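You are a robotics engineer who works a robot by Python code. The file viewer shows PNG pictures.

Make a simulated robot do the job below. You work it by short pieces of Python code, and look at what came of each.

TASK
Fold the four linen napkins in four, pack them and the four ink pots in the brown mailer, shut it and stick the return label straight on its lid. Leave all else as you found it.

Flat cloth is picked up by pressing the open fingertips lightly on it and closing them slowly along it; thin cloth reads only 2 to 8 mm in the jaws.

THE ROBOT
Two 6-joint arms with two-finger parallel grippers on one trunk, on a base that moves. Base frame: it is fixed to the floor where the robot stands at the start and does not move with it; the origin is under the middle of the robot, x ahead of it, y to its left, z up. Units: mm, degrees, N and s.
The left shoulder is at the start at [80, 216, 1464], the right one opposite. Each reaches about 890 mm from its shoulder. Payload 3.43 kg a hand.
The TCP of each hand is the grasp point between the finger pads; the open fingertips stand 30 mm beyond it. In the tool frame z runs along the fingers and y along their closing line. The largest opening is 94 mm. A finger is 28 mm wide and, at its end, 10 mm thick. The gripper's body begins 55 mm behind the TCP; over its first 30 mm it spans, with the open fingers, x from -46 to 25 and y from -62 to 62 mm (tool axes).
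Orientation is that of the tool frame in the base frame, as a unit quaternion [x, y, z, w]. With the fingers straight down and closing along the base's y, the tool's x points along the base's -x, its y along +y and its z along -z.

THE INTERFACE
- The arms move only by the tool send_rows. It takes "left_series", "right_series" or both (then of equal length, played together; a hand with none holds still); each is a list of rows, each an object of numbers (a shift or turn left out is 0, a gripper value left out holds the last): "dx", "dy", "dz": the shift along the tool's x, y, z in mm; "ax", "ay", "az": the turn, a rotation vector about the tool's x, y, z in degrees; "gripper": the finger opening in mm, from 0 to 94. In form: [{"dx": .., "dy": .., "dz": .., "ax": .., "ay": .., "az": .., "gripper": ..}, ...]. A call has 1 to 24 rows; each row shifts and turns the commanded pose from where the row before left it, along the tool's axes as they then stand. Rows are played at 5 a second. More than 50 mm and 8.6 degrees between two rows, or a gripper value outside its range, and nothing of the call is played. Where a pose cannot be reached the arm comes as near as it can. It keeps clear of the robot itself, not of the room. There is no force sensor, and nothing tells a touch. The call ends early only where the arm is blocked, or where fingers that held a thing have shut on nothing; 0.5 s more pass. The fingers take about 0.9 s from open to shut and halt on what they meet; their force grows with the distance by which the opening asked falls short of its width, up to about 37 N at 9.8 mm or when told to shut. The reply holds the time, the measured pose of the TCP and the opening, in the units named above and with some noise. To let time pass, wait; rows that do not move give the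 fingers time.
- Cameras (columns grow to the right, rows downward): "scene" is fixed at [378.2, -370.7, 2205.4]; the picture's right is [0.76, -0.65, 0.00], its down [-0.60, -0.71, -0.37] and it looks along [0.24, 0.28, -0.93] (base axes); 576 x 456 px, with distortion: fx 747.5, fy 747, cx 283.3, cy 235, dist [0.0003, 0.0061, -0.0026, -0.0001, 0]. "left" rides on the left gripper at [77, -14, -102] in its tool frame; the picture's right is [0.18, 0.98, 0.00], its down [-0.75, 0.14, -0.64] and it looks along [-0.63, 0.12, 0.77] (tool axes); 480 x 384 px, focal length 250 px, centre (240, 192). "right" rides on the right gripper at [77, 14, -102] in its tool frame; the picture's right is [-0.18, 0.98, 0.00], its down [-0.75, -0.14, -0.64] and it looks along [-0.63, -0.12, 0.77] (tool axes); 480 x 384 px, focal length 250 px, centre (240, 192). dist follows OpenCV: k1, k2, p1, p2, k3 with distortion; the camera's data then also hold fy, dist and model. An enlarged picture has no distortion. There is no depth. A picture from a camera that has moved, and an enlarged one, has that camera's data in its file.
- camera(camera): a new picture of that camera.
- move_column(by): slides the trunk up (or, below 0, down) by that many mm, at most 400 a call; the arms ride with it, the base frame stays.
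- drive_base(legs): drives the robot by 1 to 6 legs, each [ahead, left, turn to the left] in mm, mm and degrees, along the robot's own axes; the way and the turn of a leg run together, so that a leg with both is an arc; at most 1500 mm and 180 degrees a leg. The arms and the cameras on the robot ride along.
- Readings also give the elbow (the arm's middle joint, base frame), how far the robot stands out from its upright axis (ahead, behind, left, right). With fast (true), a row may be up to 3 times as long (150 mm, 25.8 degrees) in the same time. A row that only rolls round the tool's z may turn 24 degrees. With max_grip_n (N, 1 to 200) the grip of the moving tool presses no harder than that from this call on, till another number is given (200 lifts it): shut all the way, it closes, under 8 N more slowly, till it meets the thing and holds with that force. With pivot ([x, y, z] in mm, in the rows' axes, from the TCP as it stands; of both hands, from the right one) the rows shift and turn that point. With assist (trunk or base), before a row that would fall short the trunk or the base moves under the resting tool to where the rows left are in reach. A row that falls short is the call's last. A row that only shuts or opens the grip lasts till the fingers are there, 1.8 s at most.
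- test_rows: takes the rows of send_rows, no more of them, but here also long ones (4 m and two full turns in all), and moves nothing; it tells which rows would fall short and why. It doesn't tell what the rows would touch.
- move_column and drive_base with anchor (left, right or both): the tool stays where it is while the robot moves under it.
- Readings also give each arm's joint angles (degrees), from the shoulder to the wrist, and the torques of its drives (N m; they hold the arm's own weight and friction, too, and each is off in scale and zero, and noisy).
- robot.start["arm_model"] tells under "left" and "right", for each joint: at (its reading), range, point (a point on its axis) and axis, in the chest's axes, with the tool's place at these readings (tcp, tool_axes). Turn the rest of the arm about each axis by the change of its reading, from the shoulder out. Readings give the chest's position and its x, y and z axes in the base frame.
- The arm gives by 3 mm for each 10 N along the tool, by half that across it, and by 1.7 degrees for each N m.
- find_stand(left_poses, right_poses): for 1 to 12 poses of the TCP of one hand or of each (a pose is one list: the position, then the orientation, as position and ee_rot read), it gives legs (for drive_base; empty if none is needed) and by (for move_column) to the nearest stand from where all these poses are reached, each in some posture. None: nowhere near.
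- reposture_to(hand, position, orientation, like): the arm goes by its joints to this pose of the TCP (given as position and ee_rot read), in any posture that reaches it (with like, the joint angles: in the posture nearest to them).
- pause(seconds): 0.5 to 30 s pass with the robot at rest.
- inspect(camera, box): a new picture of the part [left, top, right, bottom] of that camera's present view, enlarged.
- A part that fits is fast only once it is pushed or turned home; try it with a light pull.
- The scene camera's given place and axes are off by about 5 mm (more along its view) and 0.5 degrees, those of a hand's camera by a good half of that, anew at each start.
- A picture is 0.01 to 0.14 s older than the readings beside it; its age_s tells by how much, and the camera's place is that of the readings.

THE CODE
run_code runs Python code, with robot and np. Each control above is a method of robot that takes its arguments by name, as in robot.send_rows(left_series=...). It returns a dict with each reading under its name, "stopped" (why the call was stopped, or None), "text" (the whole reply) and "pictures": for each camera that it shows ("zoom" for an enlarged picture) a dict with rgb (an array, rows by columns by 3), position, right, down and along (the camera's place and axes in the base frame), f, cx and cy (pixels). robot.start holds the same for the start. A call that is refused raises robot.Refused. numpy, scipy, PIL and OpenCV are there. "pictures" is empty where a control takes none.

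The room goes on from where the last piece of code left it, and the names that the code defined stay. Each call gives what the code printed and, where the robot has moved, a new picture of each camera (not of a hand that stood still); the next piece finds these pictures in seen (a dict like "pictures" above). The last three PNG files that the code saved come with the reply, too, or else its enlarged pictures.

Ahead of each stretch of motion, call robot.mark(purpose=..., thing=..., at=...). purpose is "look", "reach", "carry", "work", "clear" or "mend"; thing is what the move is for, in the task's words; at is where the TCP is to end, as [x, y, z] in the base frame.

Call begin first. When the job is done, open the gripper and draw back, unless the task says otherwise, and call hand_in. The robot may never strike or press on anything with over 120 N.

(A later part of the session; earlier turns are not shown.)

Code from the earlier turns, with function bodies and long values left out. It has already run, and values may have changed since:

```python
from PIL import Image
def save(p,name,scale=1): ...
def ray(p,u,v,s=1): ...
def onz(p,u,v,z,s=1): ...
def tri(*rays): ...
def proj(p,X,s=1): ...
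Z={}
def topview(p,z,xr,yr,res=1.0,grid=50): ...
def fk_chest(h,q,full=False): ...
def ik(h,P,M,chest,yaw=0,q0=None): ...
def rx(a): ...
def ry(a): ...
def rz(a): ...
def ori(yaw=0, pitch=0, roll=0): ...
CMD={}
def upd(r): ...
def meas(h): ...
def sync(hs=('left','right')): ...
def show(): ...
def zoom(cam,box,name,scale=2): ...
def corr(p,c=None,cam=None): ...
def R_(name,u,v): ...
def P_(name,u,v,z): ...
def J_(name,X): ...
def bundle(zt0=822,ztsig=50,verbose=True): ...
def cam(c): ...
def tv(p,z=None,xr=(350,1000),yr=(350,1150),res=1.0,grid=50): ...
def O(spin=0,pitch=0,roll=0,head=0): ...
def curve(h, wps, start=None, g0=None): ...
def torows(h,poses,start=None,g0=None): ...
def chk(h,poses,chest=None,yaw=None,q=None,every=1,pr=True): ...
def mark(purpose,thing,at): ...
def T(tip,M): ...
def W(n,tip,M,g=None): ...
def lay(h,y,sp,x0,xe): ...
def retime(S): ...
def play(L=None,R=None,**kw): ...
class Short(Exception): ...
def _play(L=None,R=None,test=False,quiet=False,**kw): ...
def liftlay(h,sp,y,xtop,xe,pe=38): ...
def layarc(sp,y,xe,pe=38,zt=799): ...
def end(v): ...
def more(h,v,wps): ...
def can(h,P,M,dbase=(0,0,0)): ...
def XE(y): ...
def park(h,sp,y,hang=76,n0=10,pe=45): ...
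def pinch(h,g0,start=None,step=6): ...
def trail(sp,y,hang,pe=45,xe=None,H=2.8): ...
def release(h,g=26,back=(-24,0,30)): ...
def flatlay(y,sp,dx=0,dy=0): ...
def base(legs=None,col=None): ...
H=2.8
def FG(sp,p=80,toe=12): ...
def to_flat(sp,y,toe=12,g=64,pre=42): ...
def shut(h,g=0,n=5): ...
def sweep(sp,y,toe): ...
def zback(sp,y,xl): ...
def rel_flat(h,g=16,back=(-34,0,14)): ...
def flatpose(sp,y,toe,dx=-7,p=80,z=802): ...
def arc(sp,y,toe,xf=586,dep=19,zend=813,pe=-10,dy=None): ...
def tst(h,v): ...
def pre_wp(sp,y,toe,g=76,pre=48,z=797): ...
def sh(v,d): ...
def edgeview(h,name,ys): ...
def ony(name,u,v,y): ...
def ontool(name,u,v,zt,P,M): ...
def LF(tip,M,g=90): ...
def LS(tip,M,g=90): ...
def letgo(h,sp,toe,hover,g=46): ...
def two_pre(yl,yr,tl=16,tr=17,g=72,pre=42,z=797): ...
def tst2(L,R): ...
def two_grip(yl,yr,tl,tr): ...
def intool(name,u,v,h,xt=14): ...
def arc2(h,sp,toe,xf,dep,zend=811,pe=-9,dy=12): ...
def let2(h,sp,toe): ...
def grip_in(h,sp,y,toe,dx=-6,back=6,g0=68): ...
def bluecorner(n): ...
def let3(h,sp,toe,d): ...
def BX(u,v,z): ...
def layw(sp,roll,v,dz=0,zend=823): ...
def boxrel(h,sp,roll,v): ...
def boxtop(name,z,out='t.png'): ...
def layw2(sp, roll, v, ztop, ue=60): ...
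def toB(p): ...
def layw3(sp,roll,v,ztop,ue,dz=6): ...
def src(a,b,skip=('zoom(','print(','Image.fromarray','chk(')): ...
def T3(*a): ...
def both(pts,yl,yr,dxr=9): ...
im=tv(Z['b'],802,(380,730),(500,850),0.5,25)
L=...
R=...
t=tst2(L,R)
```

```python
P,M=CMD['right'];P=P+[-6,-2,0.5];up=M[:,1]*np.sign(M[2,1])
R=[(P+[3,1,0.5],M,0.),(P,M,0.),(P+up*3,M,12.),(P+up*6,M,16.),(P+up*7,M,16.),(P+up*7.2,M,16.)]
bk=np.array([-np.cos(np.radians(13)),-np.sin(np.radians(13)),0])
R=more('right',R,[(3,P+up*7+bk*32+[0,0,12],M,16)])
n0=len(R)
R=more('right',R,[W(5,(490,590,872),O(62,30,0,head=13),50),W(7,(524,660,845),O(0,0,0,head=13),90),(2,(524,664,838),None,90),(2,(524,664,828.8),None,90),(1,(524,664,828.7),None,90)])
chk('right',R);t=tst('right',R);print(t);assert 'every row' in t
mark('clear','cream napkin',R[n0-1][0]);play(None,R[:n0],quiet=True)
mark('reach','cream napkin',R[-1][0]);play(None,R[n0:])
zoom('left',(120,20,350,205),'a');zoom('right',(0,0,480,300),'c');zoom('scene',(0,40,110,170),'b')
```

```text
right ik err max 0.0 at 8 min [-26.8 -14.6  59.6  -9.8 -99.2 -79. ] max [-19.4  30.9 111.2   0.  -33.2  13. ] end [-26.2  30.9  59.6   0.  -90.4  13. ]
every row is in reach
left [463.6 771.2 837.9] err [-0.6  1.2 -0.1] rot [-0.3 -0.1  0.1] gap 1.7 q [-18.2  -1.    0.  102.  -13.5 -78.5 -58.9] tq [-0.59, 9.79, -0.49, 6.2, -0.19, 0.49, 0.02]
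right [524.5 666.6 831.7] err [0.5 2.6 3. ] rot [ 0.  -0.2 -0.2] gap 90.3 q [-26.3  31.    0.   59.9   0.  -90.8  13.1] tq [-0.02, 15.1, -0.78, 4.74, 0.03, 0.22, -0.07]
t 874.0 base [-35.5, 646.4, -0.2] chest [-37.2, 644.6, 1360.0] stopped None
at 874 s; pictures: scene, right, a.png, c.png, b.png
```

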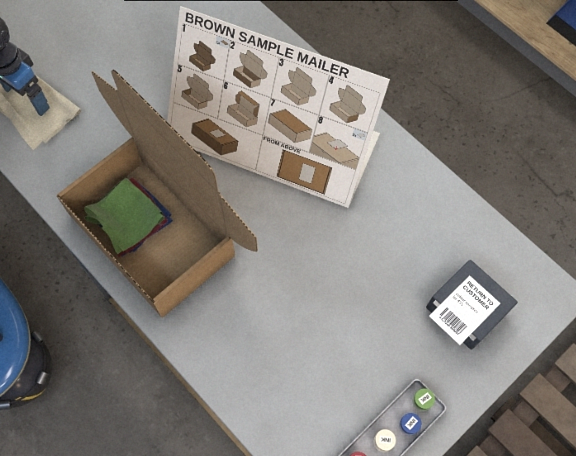

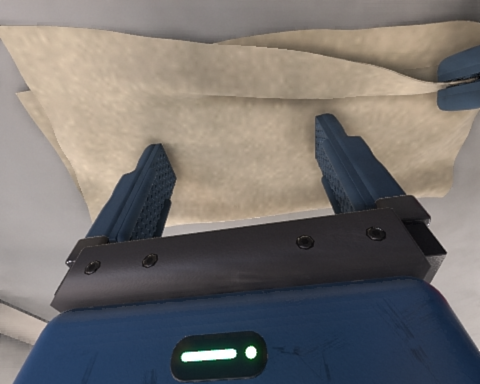

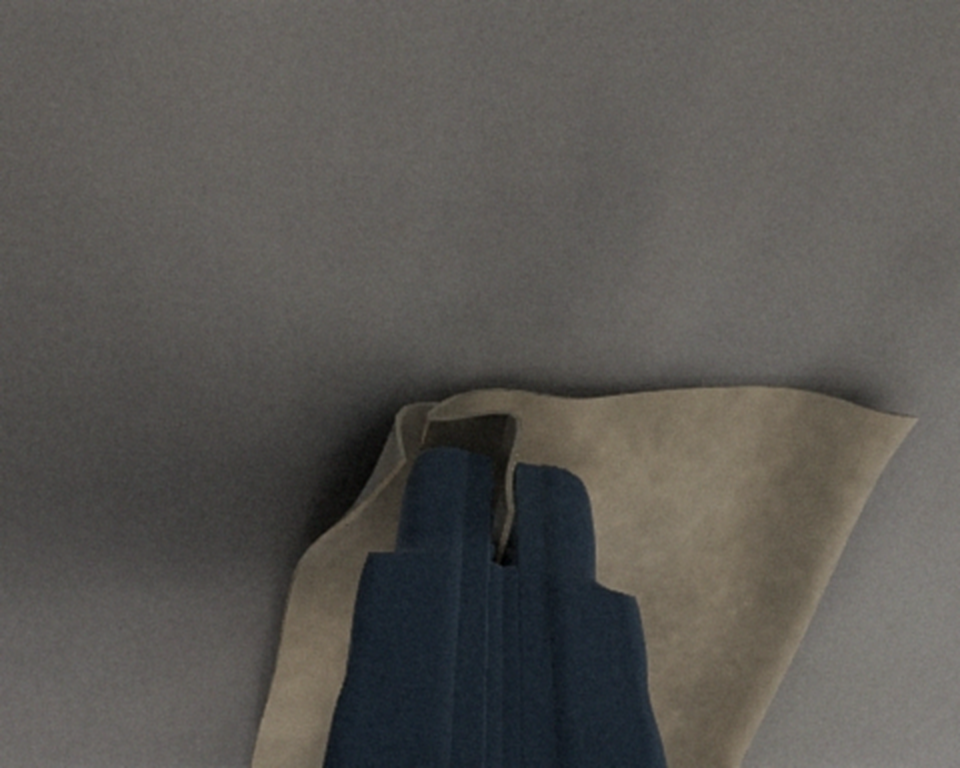

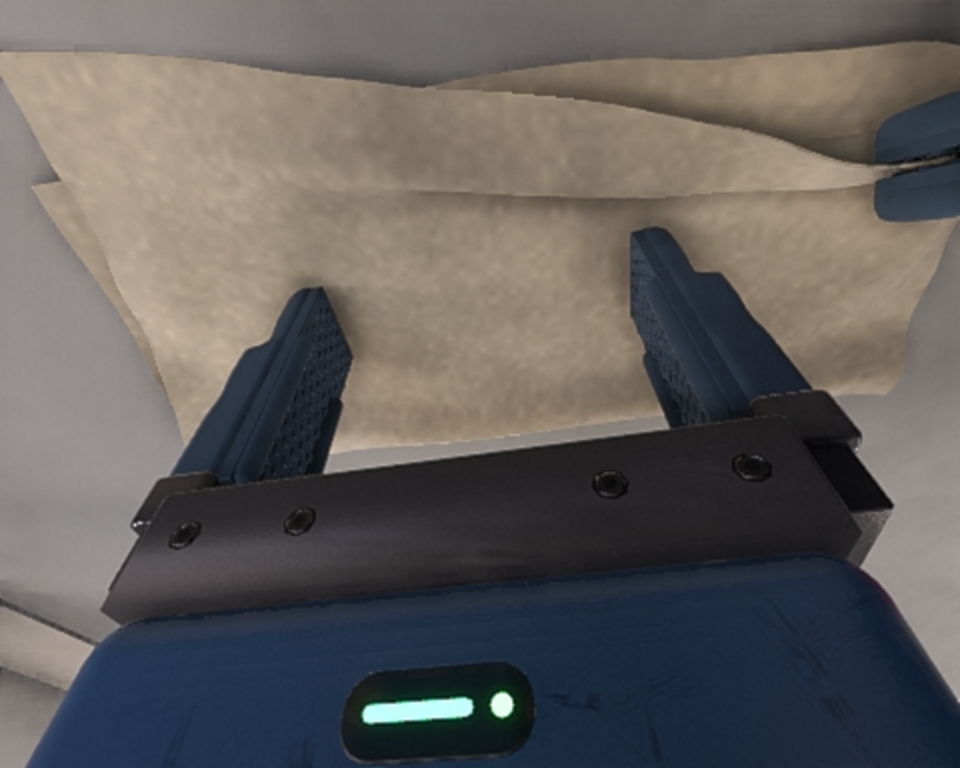

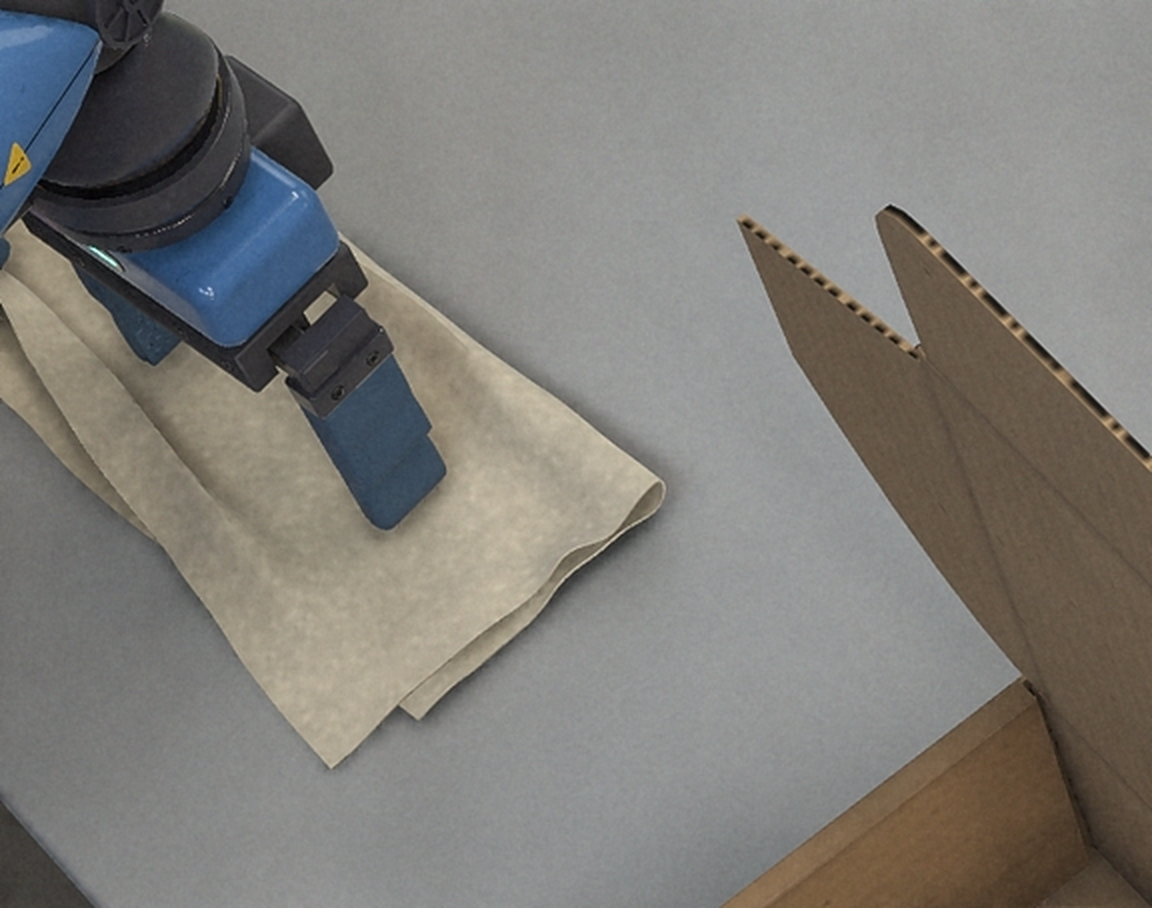

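```python
print('top R',P_('b',332,768,802),'low R',P_('b',420,720,801),'crease R',P_('b',665,490,807))
im=tv(Z['c'],802,(400,640),(500,840),0.4,20);Image.fromarray(im).save('t.png')
```

```text
top R [465.5 549.2 802. ] low R [495.2 546.6 801. ] crease R [597.6 562.  807. ]
at 874 s; pictures: t.png
```

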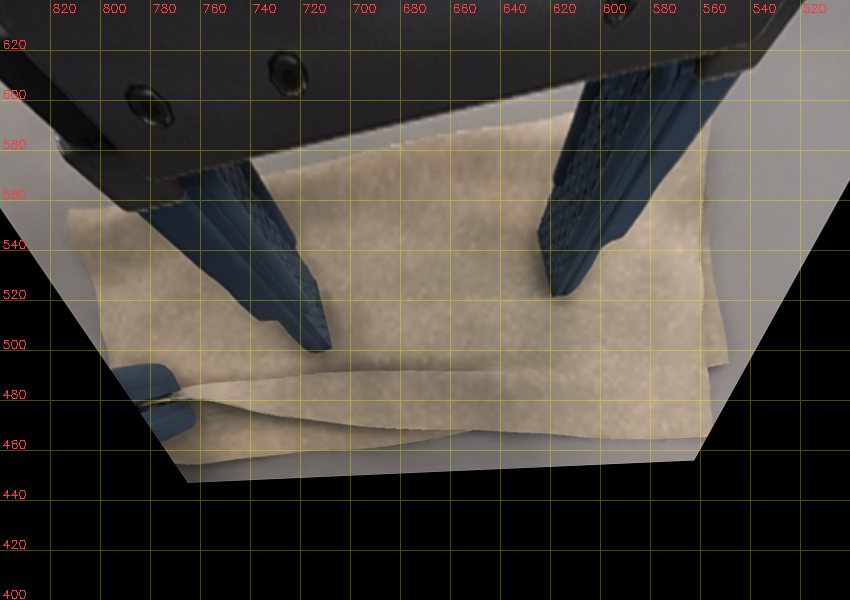

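```python
L=curve('left',[W(5,(456,769,810),O(-90,40,0,head=13)),W(2,(454,768.5,811.5),O(-90,52,0,head=13))])
t=tst('left',L);assert 'every row' in t,t
mark('mend','cream napkin',L[-1][0])
play(L)
zoom('left',(130,60,310,220),'a');zoom('right',(240,0,480,190),'c')
```

```text
left [430.8 764.1 830.2] err [-0.2  0.9  0.2] rot [ 0.  -0.3 -0.2] gap 1.7 q [-29.8 -14.    0.  102.9 -41.4 -53.7 -32.6] tq [-1.07, 5.24, -0.75, 6.71, -0.57, 0.56, -0.03]
right [524.8 666.7 831.7] err [0.8 2.7 3. ] rot [ 0.  -0.2 -0.2] gap 90.3 q [-26.3  31.    0.   60.    0.  -90.8  13.1] tq [-0.31, 14.81, -0.72, 4.98, 0.04, 0.24, -0.07]
t 875.8 base [-35.5, 646.4, -0.2] chest [-37.0, 644.9, 1359.9] stopped None
at 876 s; pictures: scene, left, a.png, c.png
```

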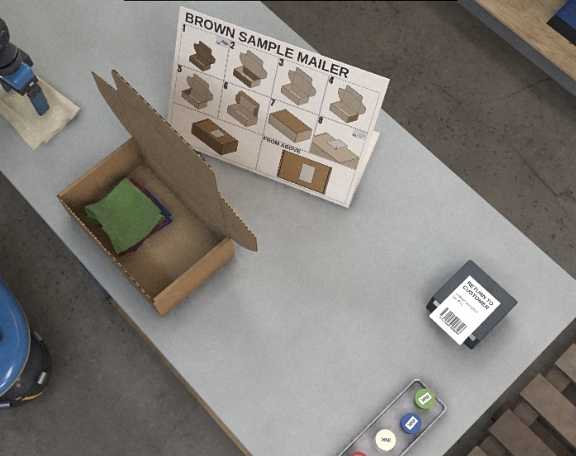

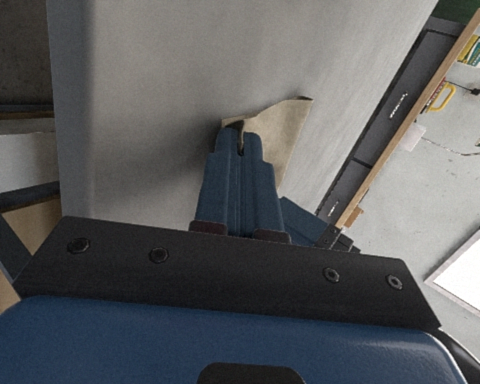

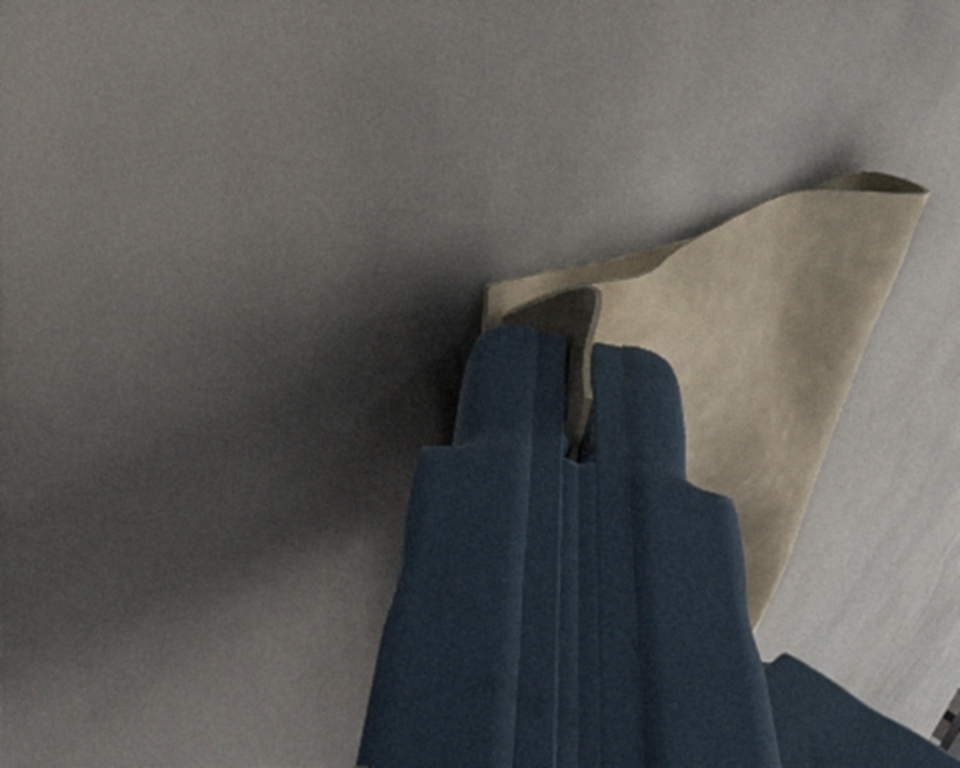

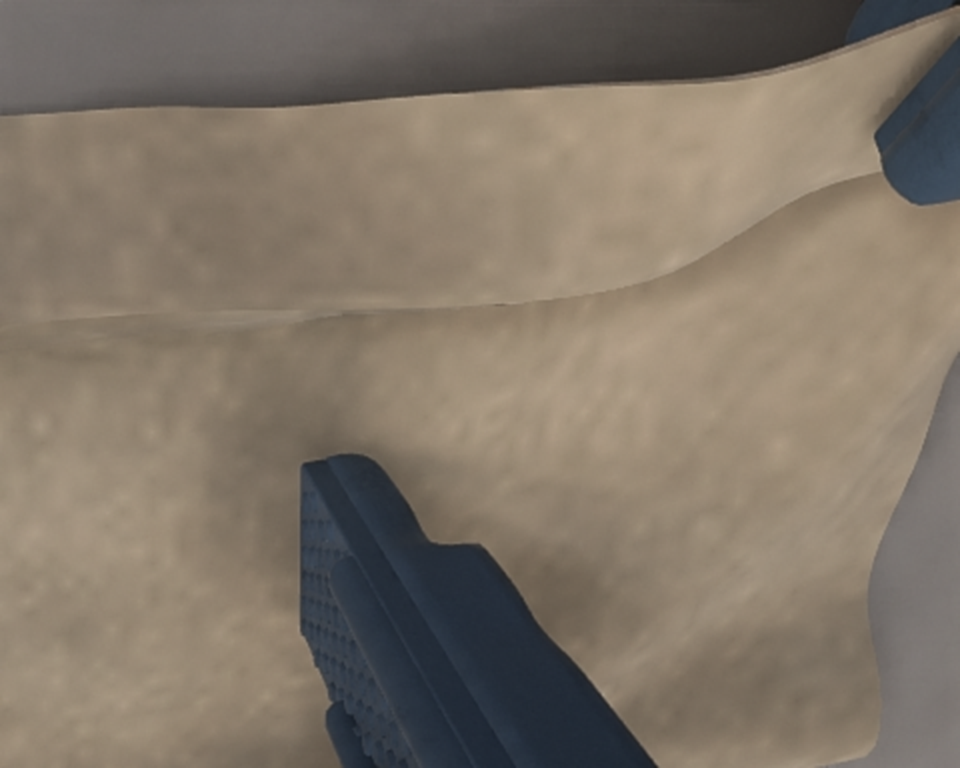

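```python
print(P_('a',487,285,802),P_('a',690,240,802),P_('a',928,190,806))
zoom('left',(195,100,255,160),'d')
```

```text
[442.8 785.5 802. ] [486.  791.9 802. ] [561.1 805.  806. ]
at 876 s; pictures: d.png
```

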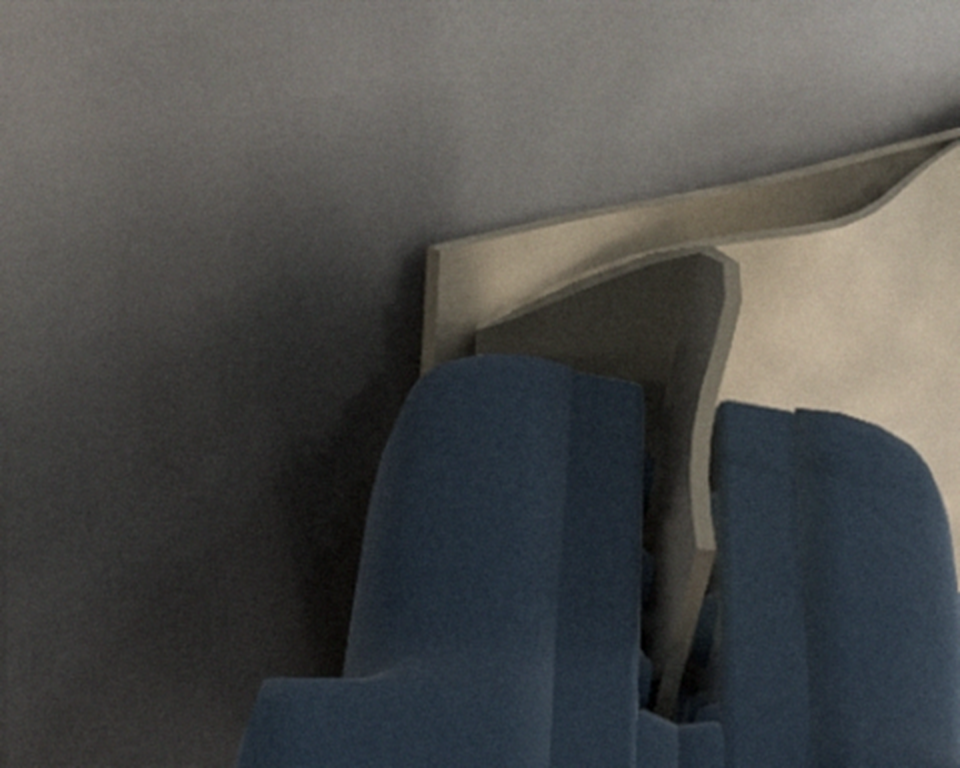

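```python
R=curve('right',[(9,(428,663,828.7),O(0,0,0,head=9.2),90)])
L=curve('left',[W(8,(375,771.6,811.5),O(-90,52,0,head=9)),W(1,(365,772,807),O(-90,52,0,head=8))])
Lr=[];
# keep both hands on one rigid motion
for i,(p,m,g) in enumerate(R):
    s=(524-p[0])/96;tip=np.array([454-89*s,768.5+3.5*s,811.5-5*max(0,(s-.9)/.1)]);Mi=O(-90,52,0,head=13-7*s);Lr.append((T(tip,Mi),Mi,0.))
R2=more('right',R,[(1,(428,663,830),None,None),W(2,(424,660,826),O(4,3,head=9),86),W(6,(398,600,858),O(50,20,head=6),66),W(5,(XE(573)-30,575,850),O(86,48,4,head=H),66),W(5,(XE(573)-44,573,797),FG(90,77,5),72)])
L2=Lr+[Lr[-1]]*(len(R2)-len(Lr))
chk('left',Lr);chk('right',R2);t=tst2(L2,R2);print(t);assert 'every row' in t
mark('mend','cream napkin',R2[-1][0])
play(L2,R2)
edgeview('right','c',[552,573,600,640]);zoom('scene',(0,70,110,200),'b')
```

```text
left ik err max 0.0 at 7 min [-37.9 -27.9 104.1 -44.9 -53.8 -32.3] max [-30.6 -15.5 111.8 -41.8 -51.  -27. ] end [-37.9 -27.9 111.7 -44.9 -51.  -27. ]
right ik err max 0.0 at 23 min [ -57.6  -31.    62.7  -95.9 -102.   -41. ] max [-26.7  29.  122.6   0.  -43.5  24.6] end [-57.6 -27.7  91.8 -95.9 -48.1  24.6]
every row is in reach
left [341.8 771.1 824.3] err [ 0.3  1.6 -0.7] rot [ 0.1 -0.1 -0.2] gap 1.7 q [-37.6 -28.1   0.  111.7 -44.6 -50.5 -27.4] tq [-0.87, 0.62, -0.67, 6.08, -0.63, 0.45, -0.02]
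right [311.6 572.  804.2] err [-0.2  3.   0.5] rot [ 0.5 -0.  -0.2] gap 72.2 q [-58.8 -27.5   0.   91.4 -95.7 -49.5  24.7] tq [0.3, -1.58, -0.66, 5.59, -0.79, -0.32, -0.1]
t 882.6 base [-35.5, 646.4, -0.2] chest [-36.4, 644.9, 1360.0] stopped None
at 883 s; pictures: scene, right, left, c.png, b.png
```

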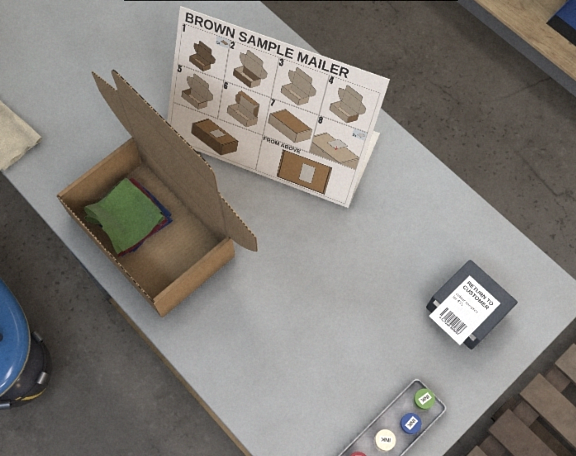

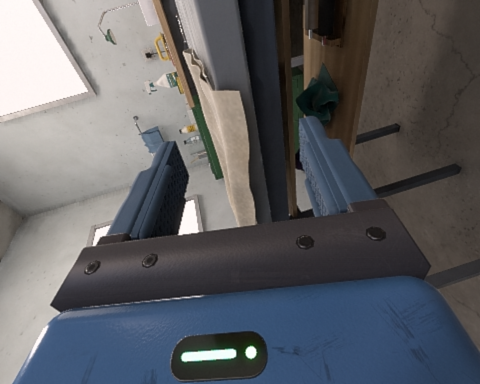

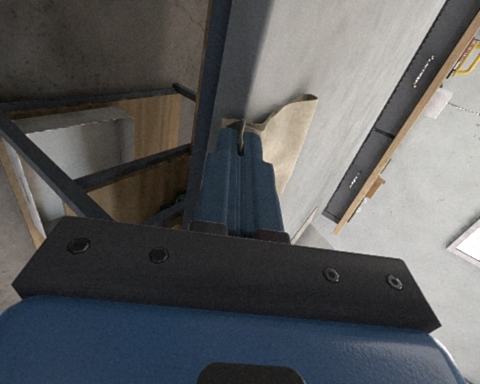

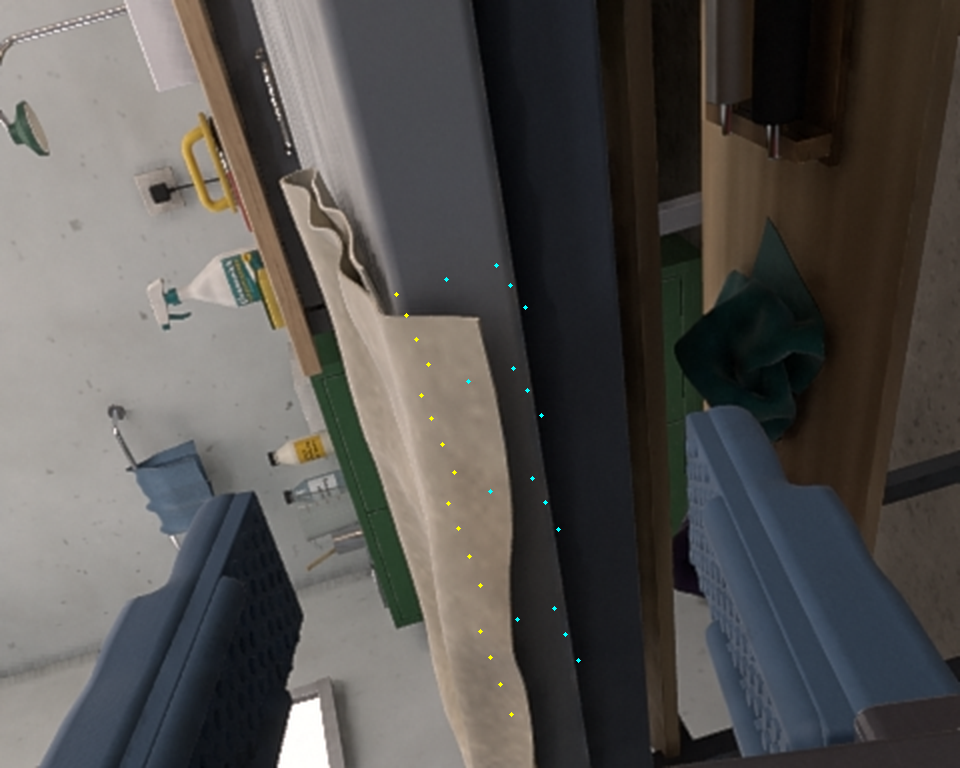

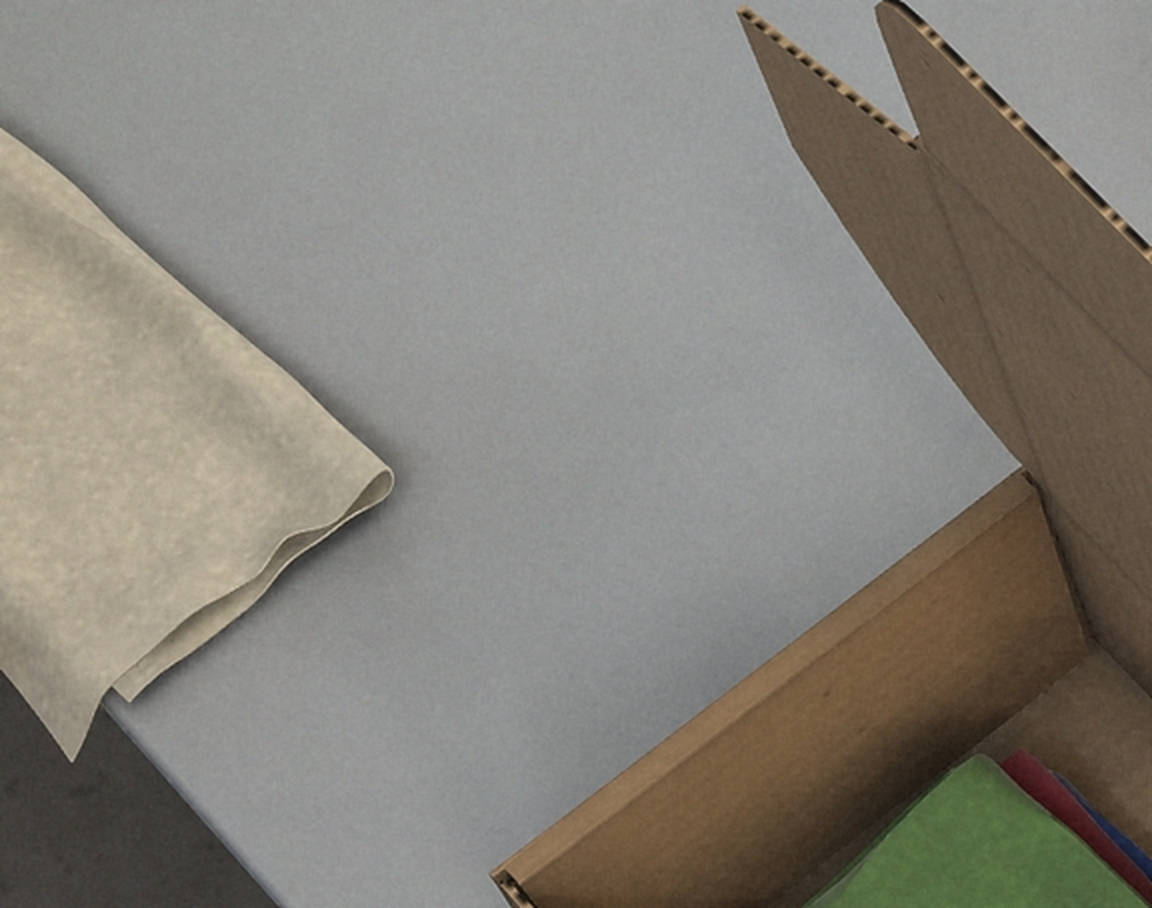

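```python
print('low R',P_('b',130,702,801),'crease',P_('b',394,478,807))
v=grip_in('right',90,570,5,dx=-6,back=0,g0=62)
t=tst('right',v);assert 'every row' in t,t
play(None,v)
zoom('right',(170,60,310,190),'c');zoom('left',(170,70,330,190),'a')
print('B?',[P_('a',*uv,800) for uv in [(350,310)]])
```

```text
low R [392.3 547.6 801. ] crease [494.9 557.2 807. ]
left [341.6 771.1 824.3] err [ 0.1  1.6 -0.7] rot [ 0.1 -0.1 -0.2] gap 1.7 q [-37.6 -28.1   0.  111.7 -44.6 -50.5 -27.4] tq [-0.54, 1.36, -0.23, 6.1, -0.6, 0.32, -0.01]
right [349.3 568.1 807.3] err [-0.3  2.1  1.1] rot [ 0.2 -0.1 -0. ] gap 1.7 q [ -46.4  -24.4    0.    88.4 -106.7  -39.9   29.9] tq [-0.12, 0.07, -0.65, 5.78, -0.7, -0.43, -0.11]
t 886.2 base [-35.5, 646.4, -0.2] chest [-36.6, 644.8, 1359.9] stopped None
B? [array([356.5, 793.6, 800. ])]
at 886 s; pictures: scene, right, c.png, a.png
```

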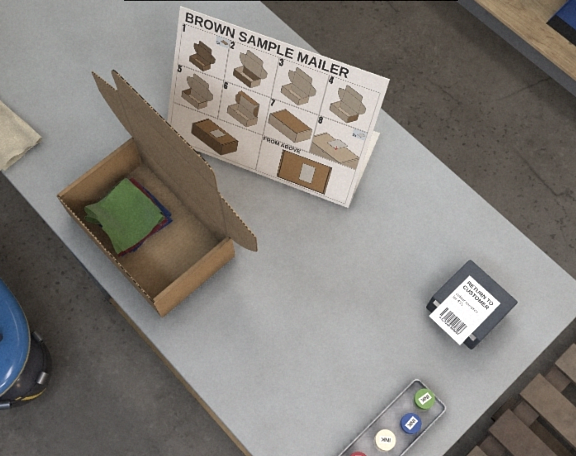

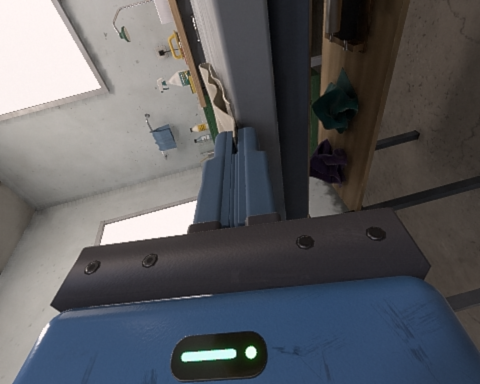

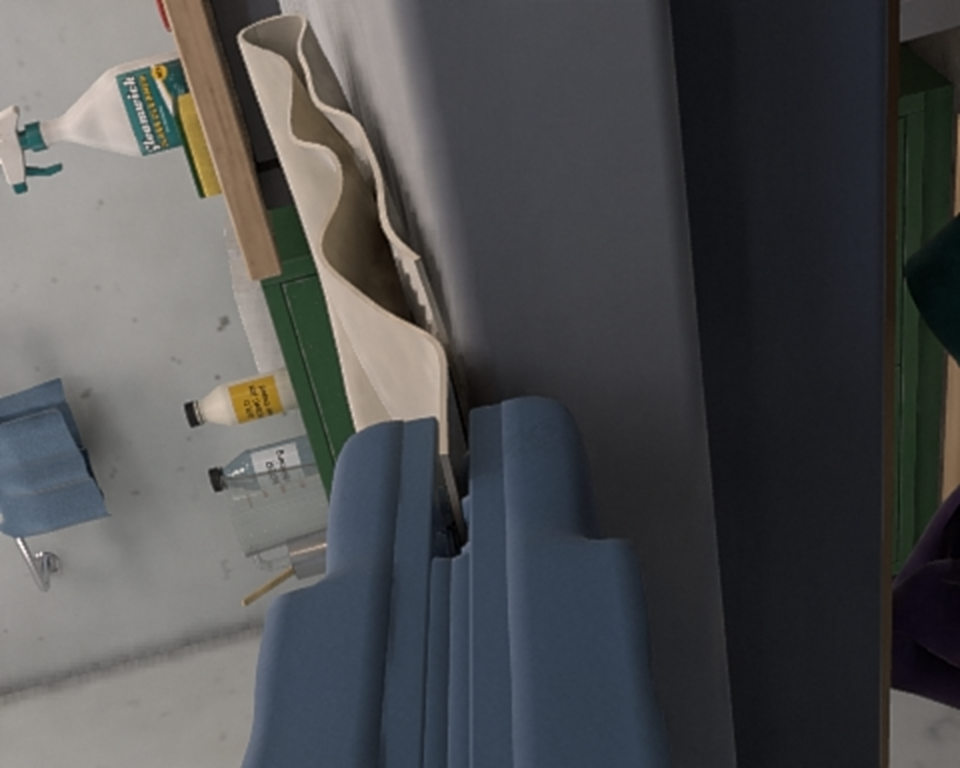

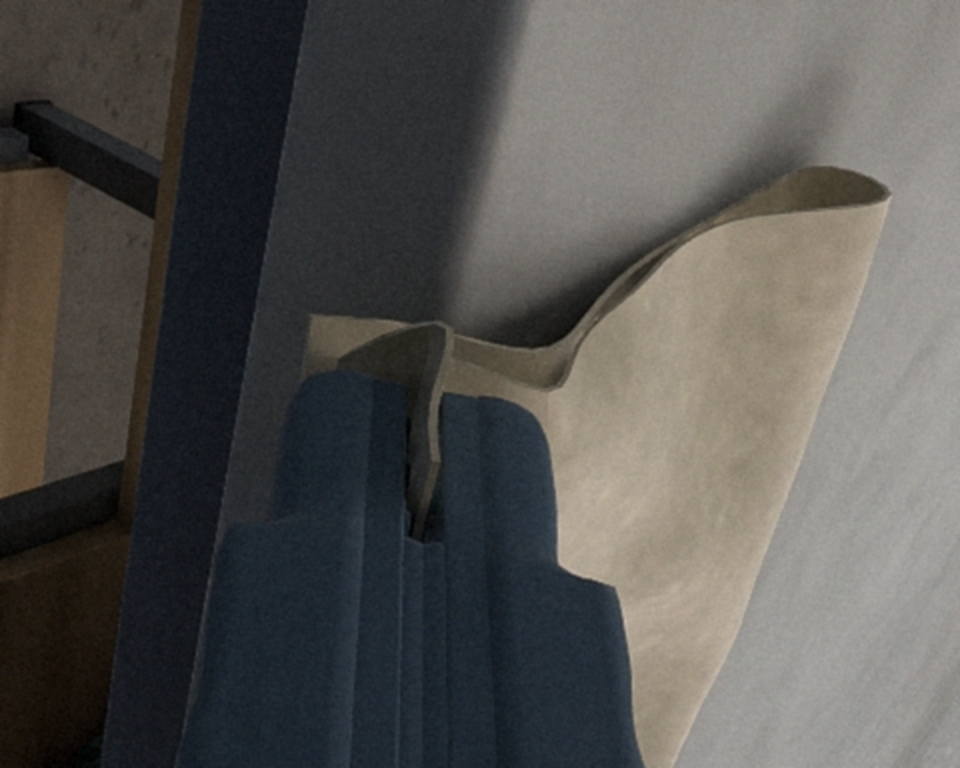

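```python
hh=8.7;n_=np.array([np.cos(np.radians(hh)),np.sin(np.radians(hh)),0]);t_=np.array([-n_[1],n_[0],0])
cR=np.array([392.3,547.6,0])+t_*20+[0,-2.3,-0.8];cL=np.array([355,791,0])-t_*20+[0,-1.3,0]
def Q2(n,s,z,p,dl=3): return (W(n,cL+n_*(s+dl)+[0,0,z],O(-90,p,0,head=hh)),W(n,cR+n_*s+[0,0,z],O(90,p,0,head=hh)))
pts=[Q2(4,10,862,54,8),Q2(3,70,908,42),Q2(3,140,900,30),Q2(3,190,864,22),Q2(3,150,892,28),Q2(3,93,902,36),Q2(3,53,881,44),Q2(3,26,846,51)]
L=curve('left',[p[0] for p in pts]);R=curve('right',[W(1,(377,570,812),FG(90,76,4))]+[p[1] for p in pts]);L=[L[0]]+L
print([round(float(np.linalg.norm(a[0]+30*a[1][:,2]-b[0]-30*b[1][:,2]))) for a,b in zip(L,R)])
chk('left',L);chk('right',R);t=tst2(L,R);assert 'every row' in t,t
mark('mend','cream napkin',R[-1][0])
play(L,R)
zoom('left',(110,20,340,205),'a');zoom('right',(140,20,370,205),'c');zoom('scene',(0,70,110,200),'b')
```

```text
[202, 203, 204, 206, 207, 208, 207, 207, 207, 207, 207, 207, 207, 207, 207, 207, 207, 207, 207, 207, 207, 207, 207, 207, 207, 207]
left ik err max 0.0 at 14 min [-39.  -28.1  96.9 -45.1 -88.4 -72.2] max [ -9.9  12.1 126.8  -6.9 -53.1 -27.2] end [-34.8 -25.2 117.8 -39.4 -57.8 -35.4]
right ik err max 0.0 at 3 min [-46.6 -27.9  85.9 -94.3 -85.1 -80.3] max [-18.9  19.6 122.9  -3.7 -34.6  17.7] end [-30.5 -21.3 115.  -23.  -47.2 -59.9]
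left [363.6 771.6 864.5] err [-0.   0.8 -0.4] rot [-0.2 -0.3 -0.1] gap 1.7 q [-34.6 -25.3   0.  117.8 -39.3 -57.1 -35.5] tq [-0.17, 2.69, -0.55, 6.65, -0.46, 0.46, -0.05]
right [392.  568.  864.3] err [0.1 2.5 0.2] rot [ 0.3 -0.2 -0.1] gap 1.7 q [-30.9 -21.2   0.  115.  -23.6 -47.1 -59.3] tq [-0.51, 2.5, -0.69, 6.77, -0.48, 0.86, -0.06]
t 893.1 base [-35.5, 646.4, -0.2] chest [-36.8, 644.7, 1359.9] stopped None
at 893 s; pictures: scene, right, left, a.png, c.png, b.png
```

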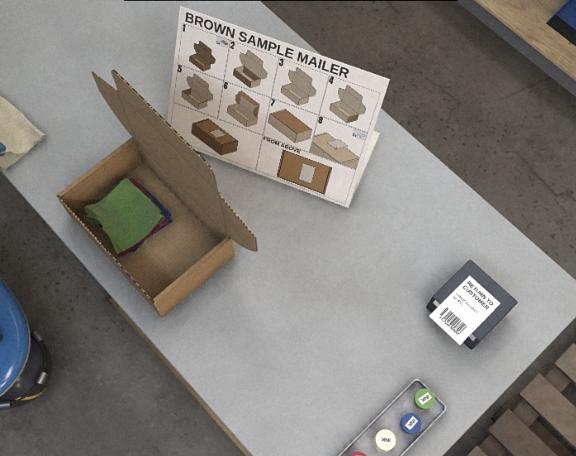

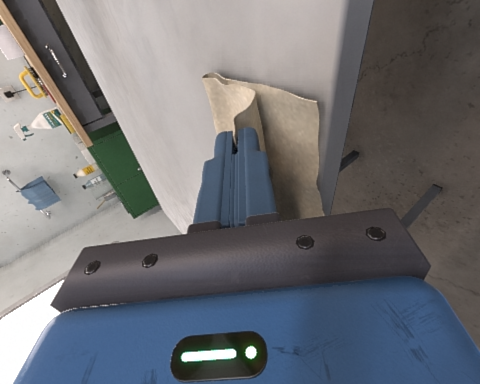

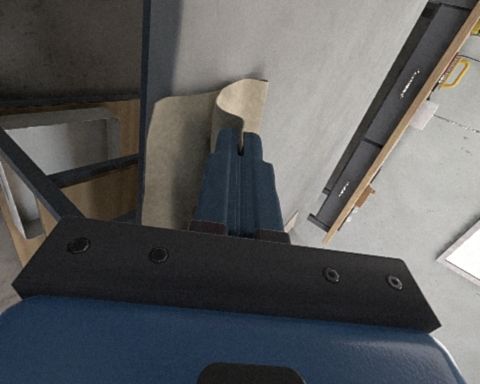

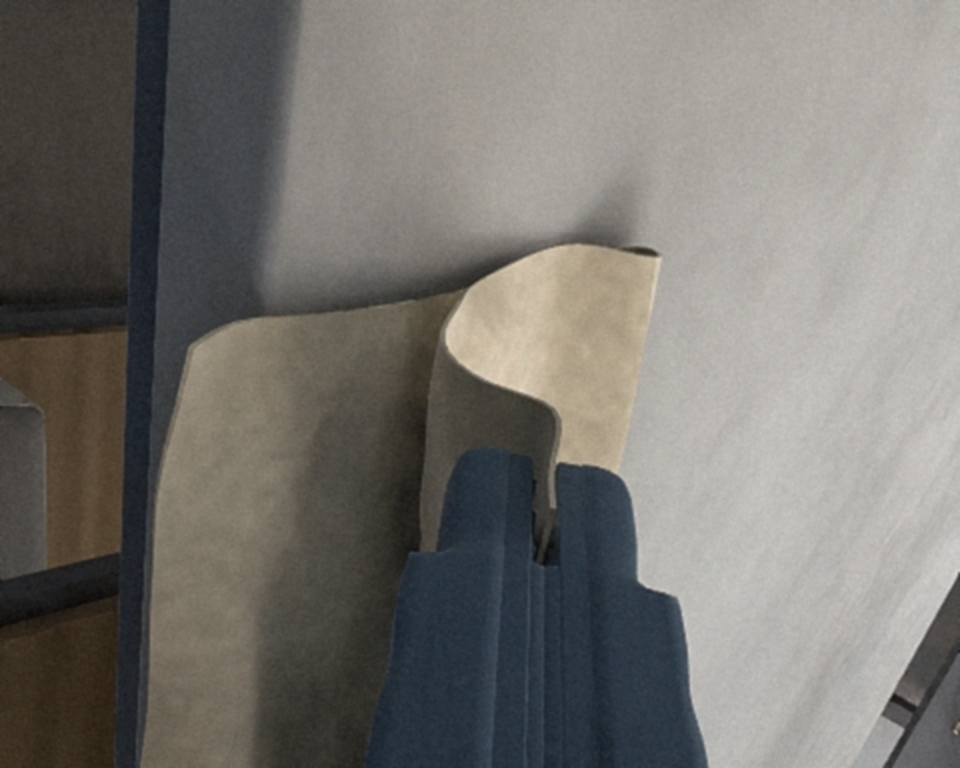

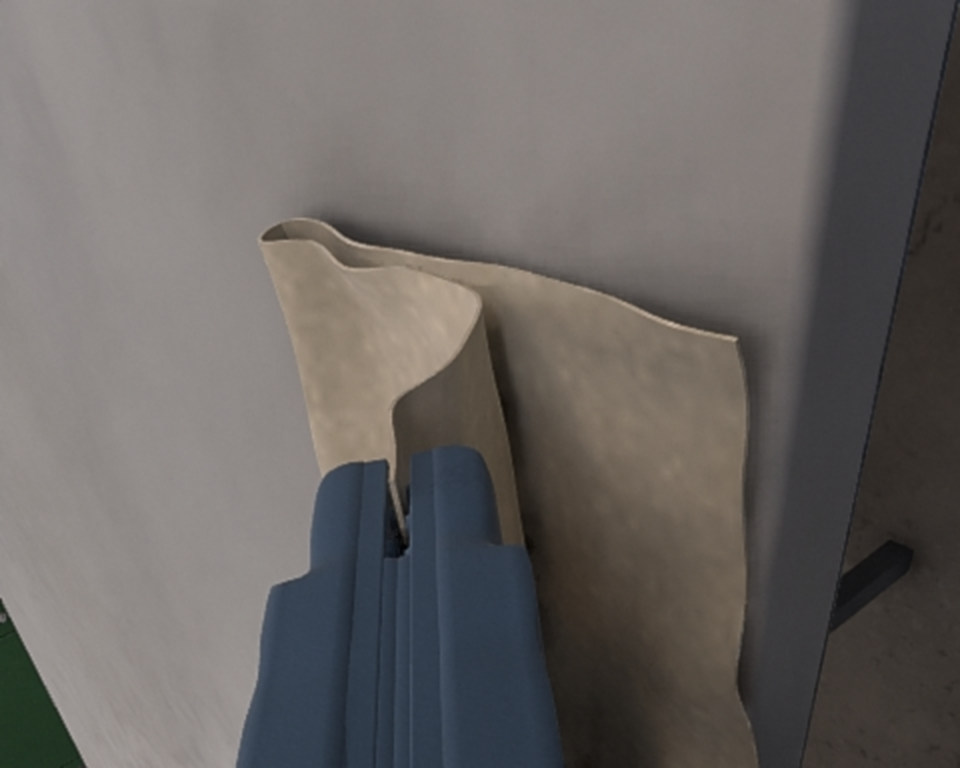

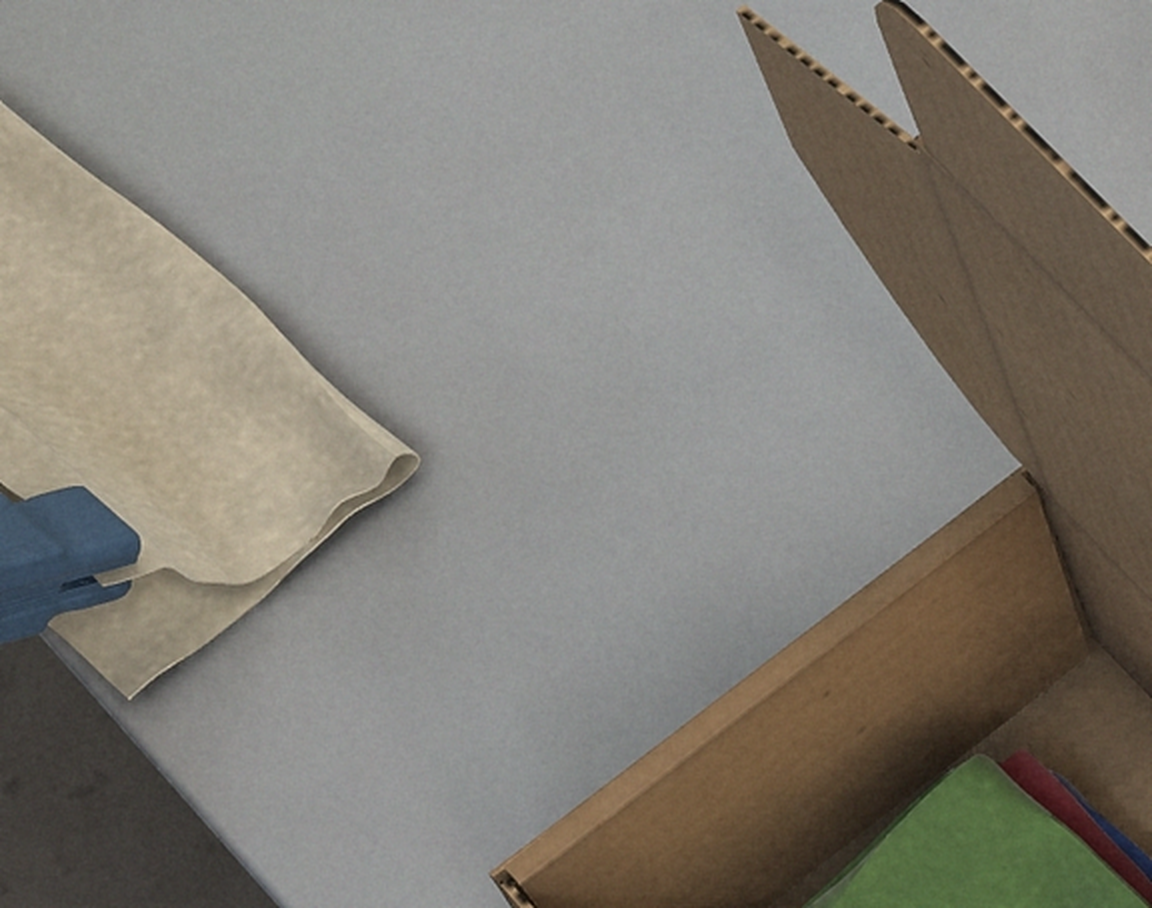

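```python
print(P_('b',130,698,801),P_('b',420,460,807),P_('a',660,256,806),P_('a',190,346,794))
pts=[Q2(2,16,826,54,1),Q2(2,12,812,55,0)]
L=curve('left',[p[0] for p in pts]);R=curve('right',[p[1] for p in pts])
mark('work','cream napkin',R[-1][0]);play(L,R,quiet=True)
def rel2(h):
    P,M=CMD[h];up=M[:,1]*np.sign(M[2,1])
    v=[(P+up*3,M,12.),(P+up*6,M,16.),(P+up*7,M,16.),(P+up*7.2,M,16.)]
    return more(h,v,[(3,P+up*7-n_*30+[0,0,10],M,16)])
L=rel2('left');R=rel2('right');n0=len(R)
L=more('left',L,[W(5,(360,850,880),O(-90,40,0,head=H),40),W(8,(420,930,930),O(-90,28,0,head=H),50)])
R=more('right',R,[W(5,(392,595,872),O(62,30,0,head=9),50),W(8,(432,672,848),O(0,0,0,head=8.5),90)])
t=tst2(L,R);assert 'every row' in t,t
mark('clear','cream napkin',R[-1][0]);play(L,R)
zoom('right',(0,0,480,300),'c');zoom('scene',(0,70,110,200),'b')
a=tv(Z['c'],802,(320,540),(500,840),0.5,20);b=tv(Z['b'],802,(320,540),(500,840),0.5,20);Image.fromarray(np.vstack([a,b])).save('t.png')
```

```text
[393.  548.7 801. ] [504.4 557.4 807. ] [467.8 805.4 806. ] [367.2 784.8 794. ]
left [405.3 930.2 956.3] err [-0.6  0.9 -0.2] rot [-0.2 -0.1  0.2] gap 50.2 q [ 13.9  -8.    0.  130.8   5.3 -95.  -99.5] tq [-1.08, 6.63, -0.03, 6.1, 0.15, 0.62, 0.03]
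right [432.  674.2 878.4] err [0.  2.2 0.4] rot [ 0.2 -0.2 -0.1] gap 89.9 q [ -32.4   17.7    0.    89.3   -0.3 -107.    23.6] tq [0.08, 12.68, -0.68, 6.31, 0.03, 0.17, -0.12]
t 899.1 base [-35.5, 646.4, -0.2] chest [-37.1, 644.6, 1360.0] stopped None
at 899 s; pictures: scene, right, left, c.png, b.png, t.png
```

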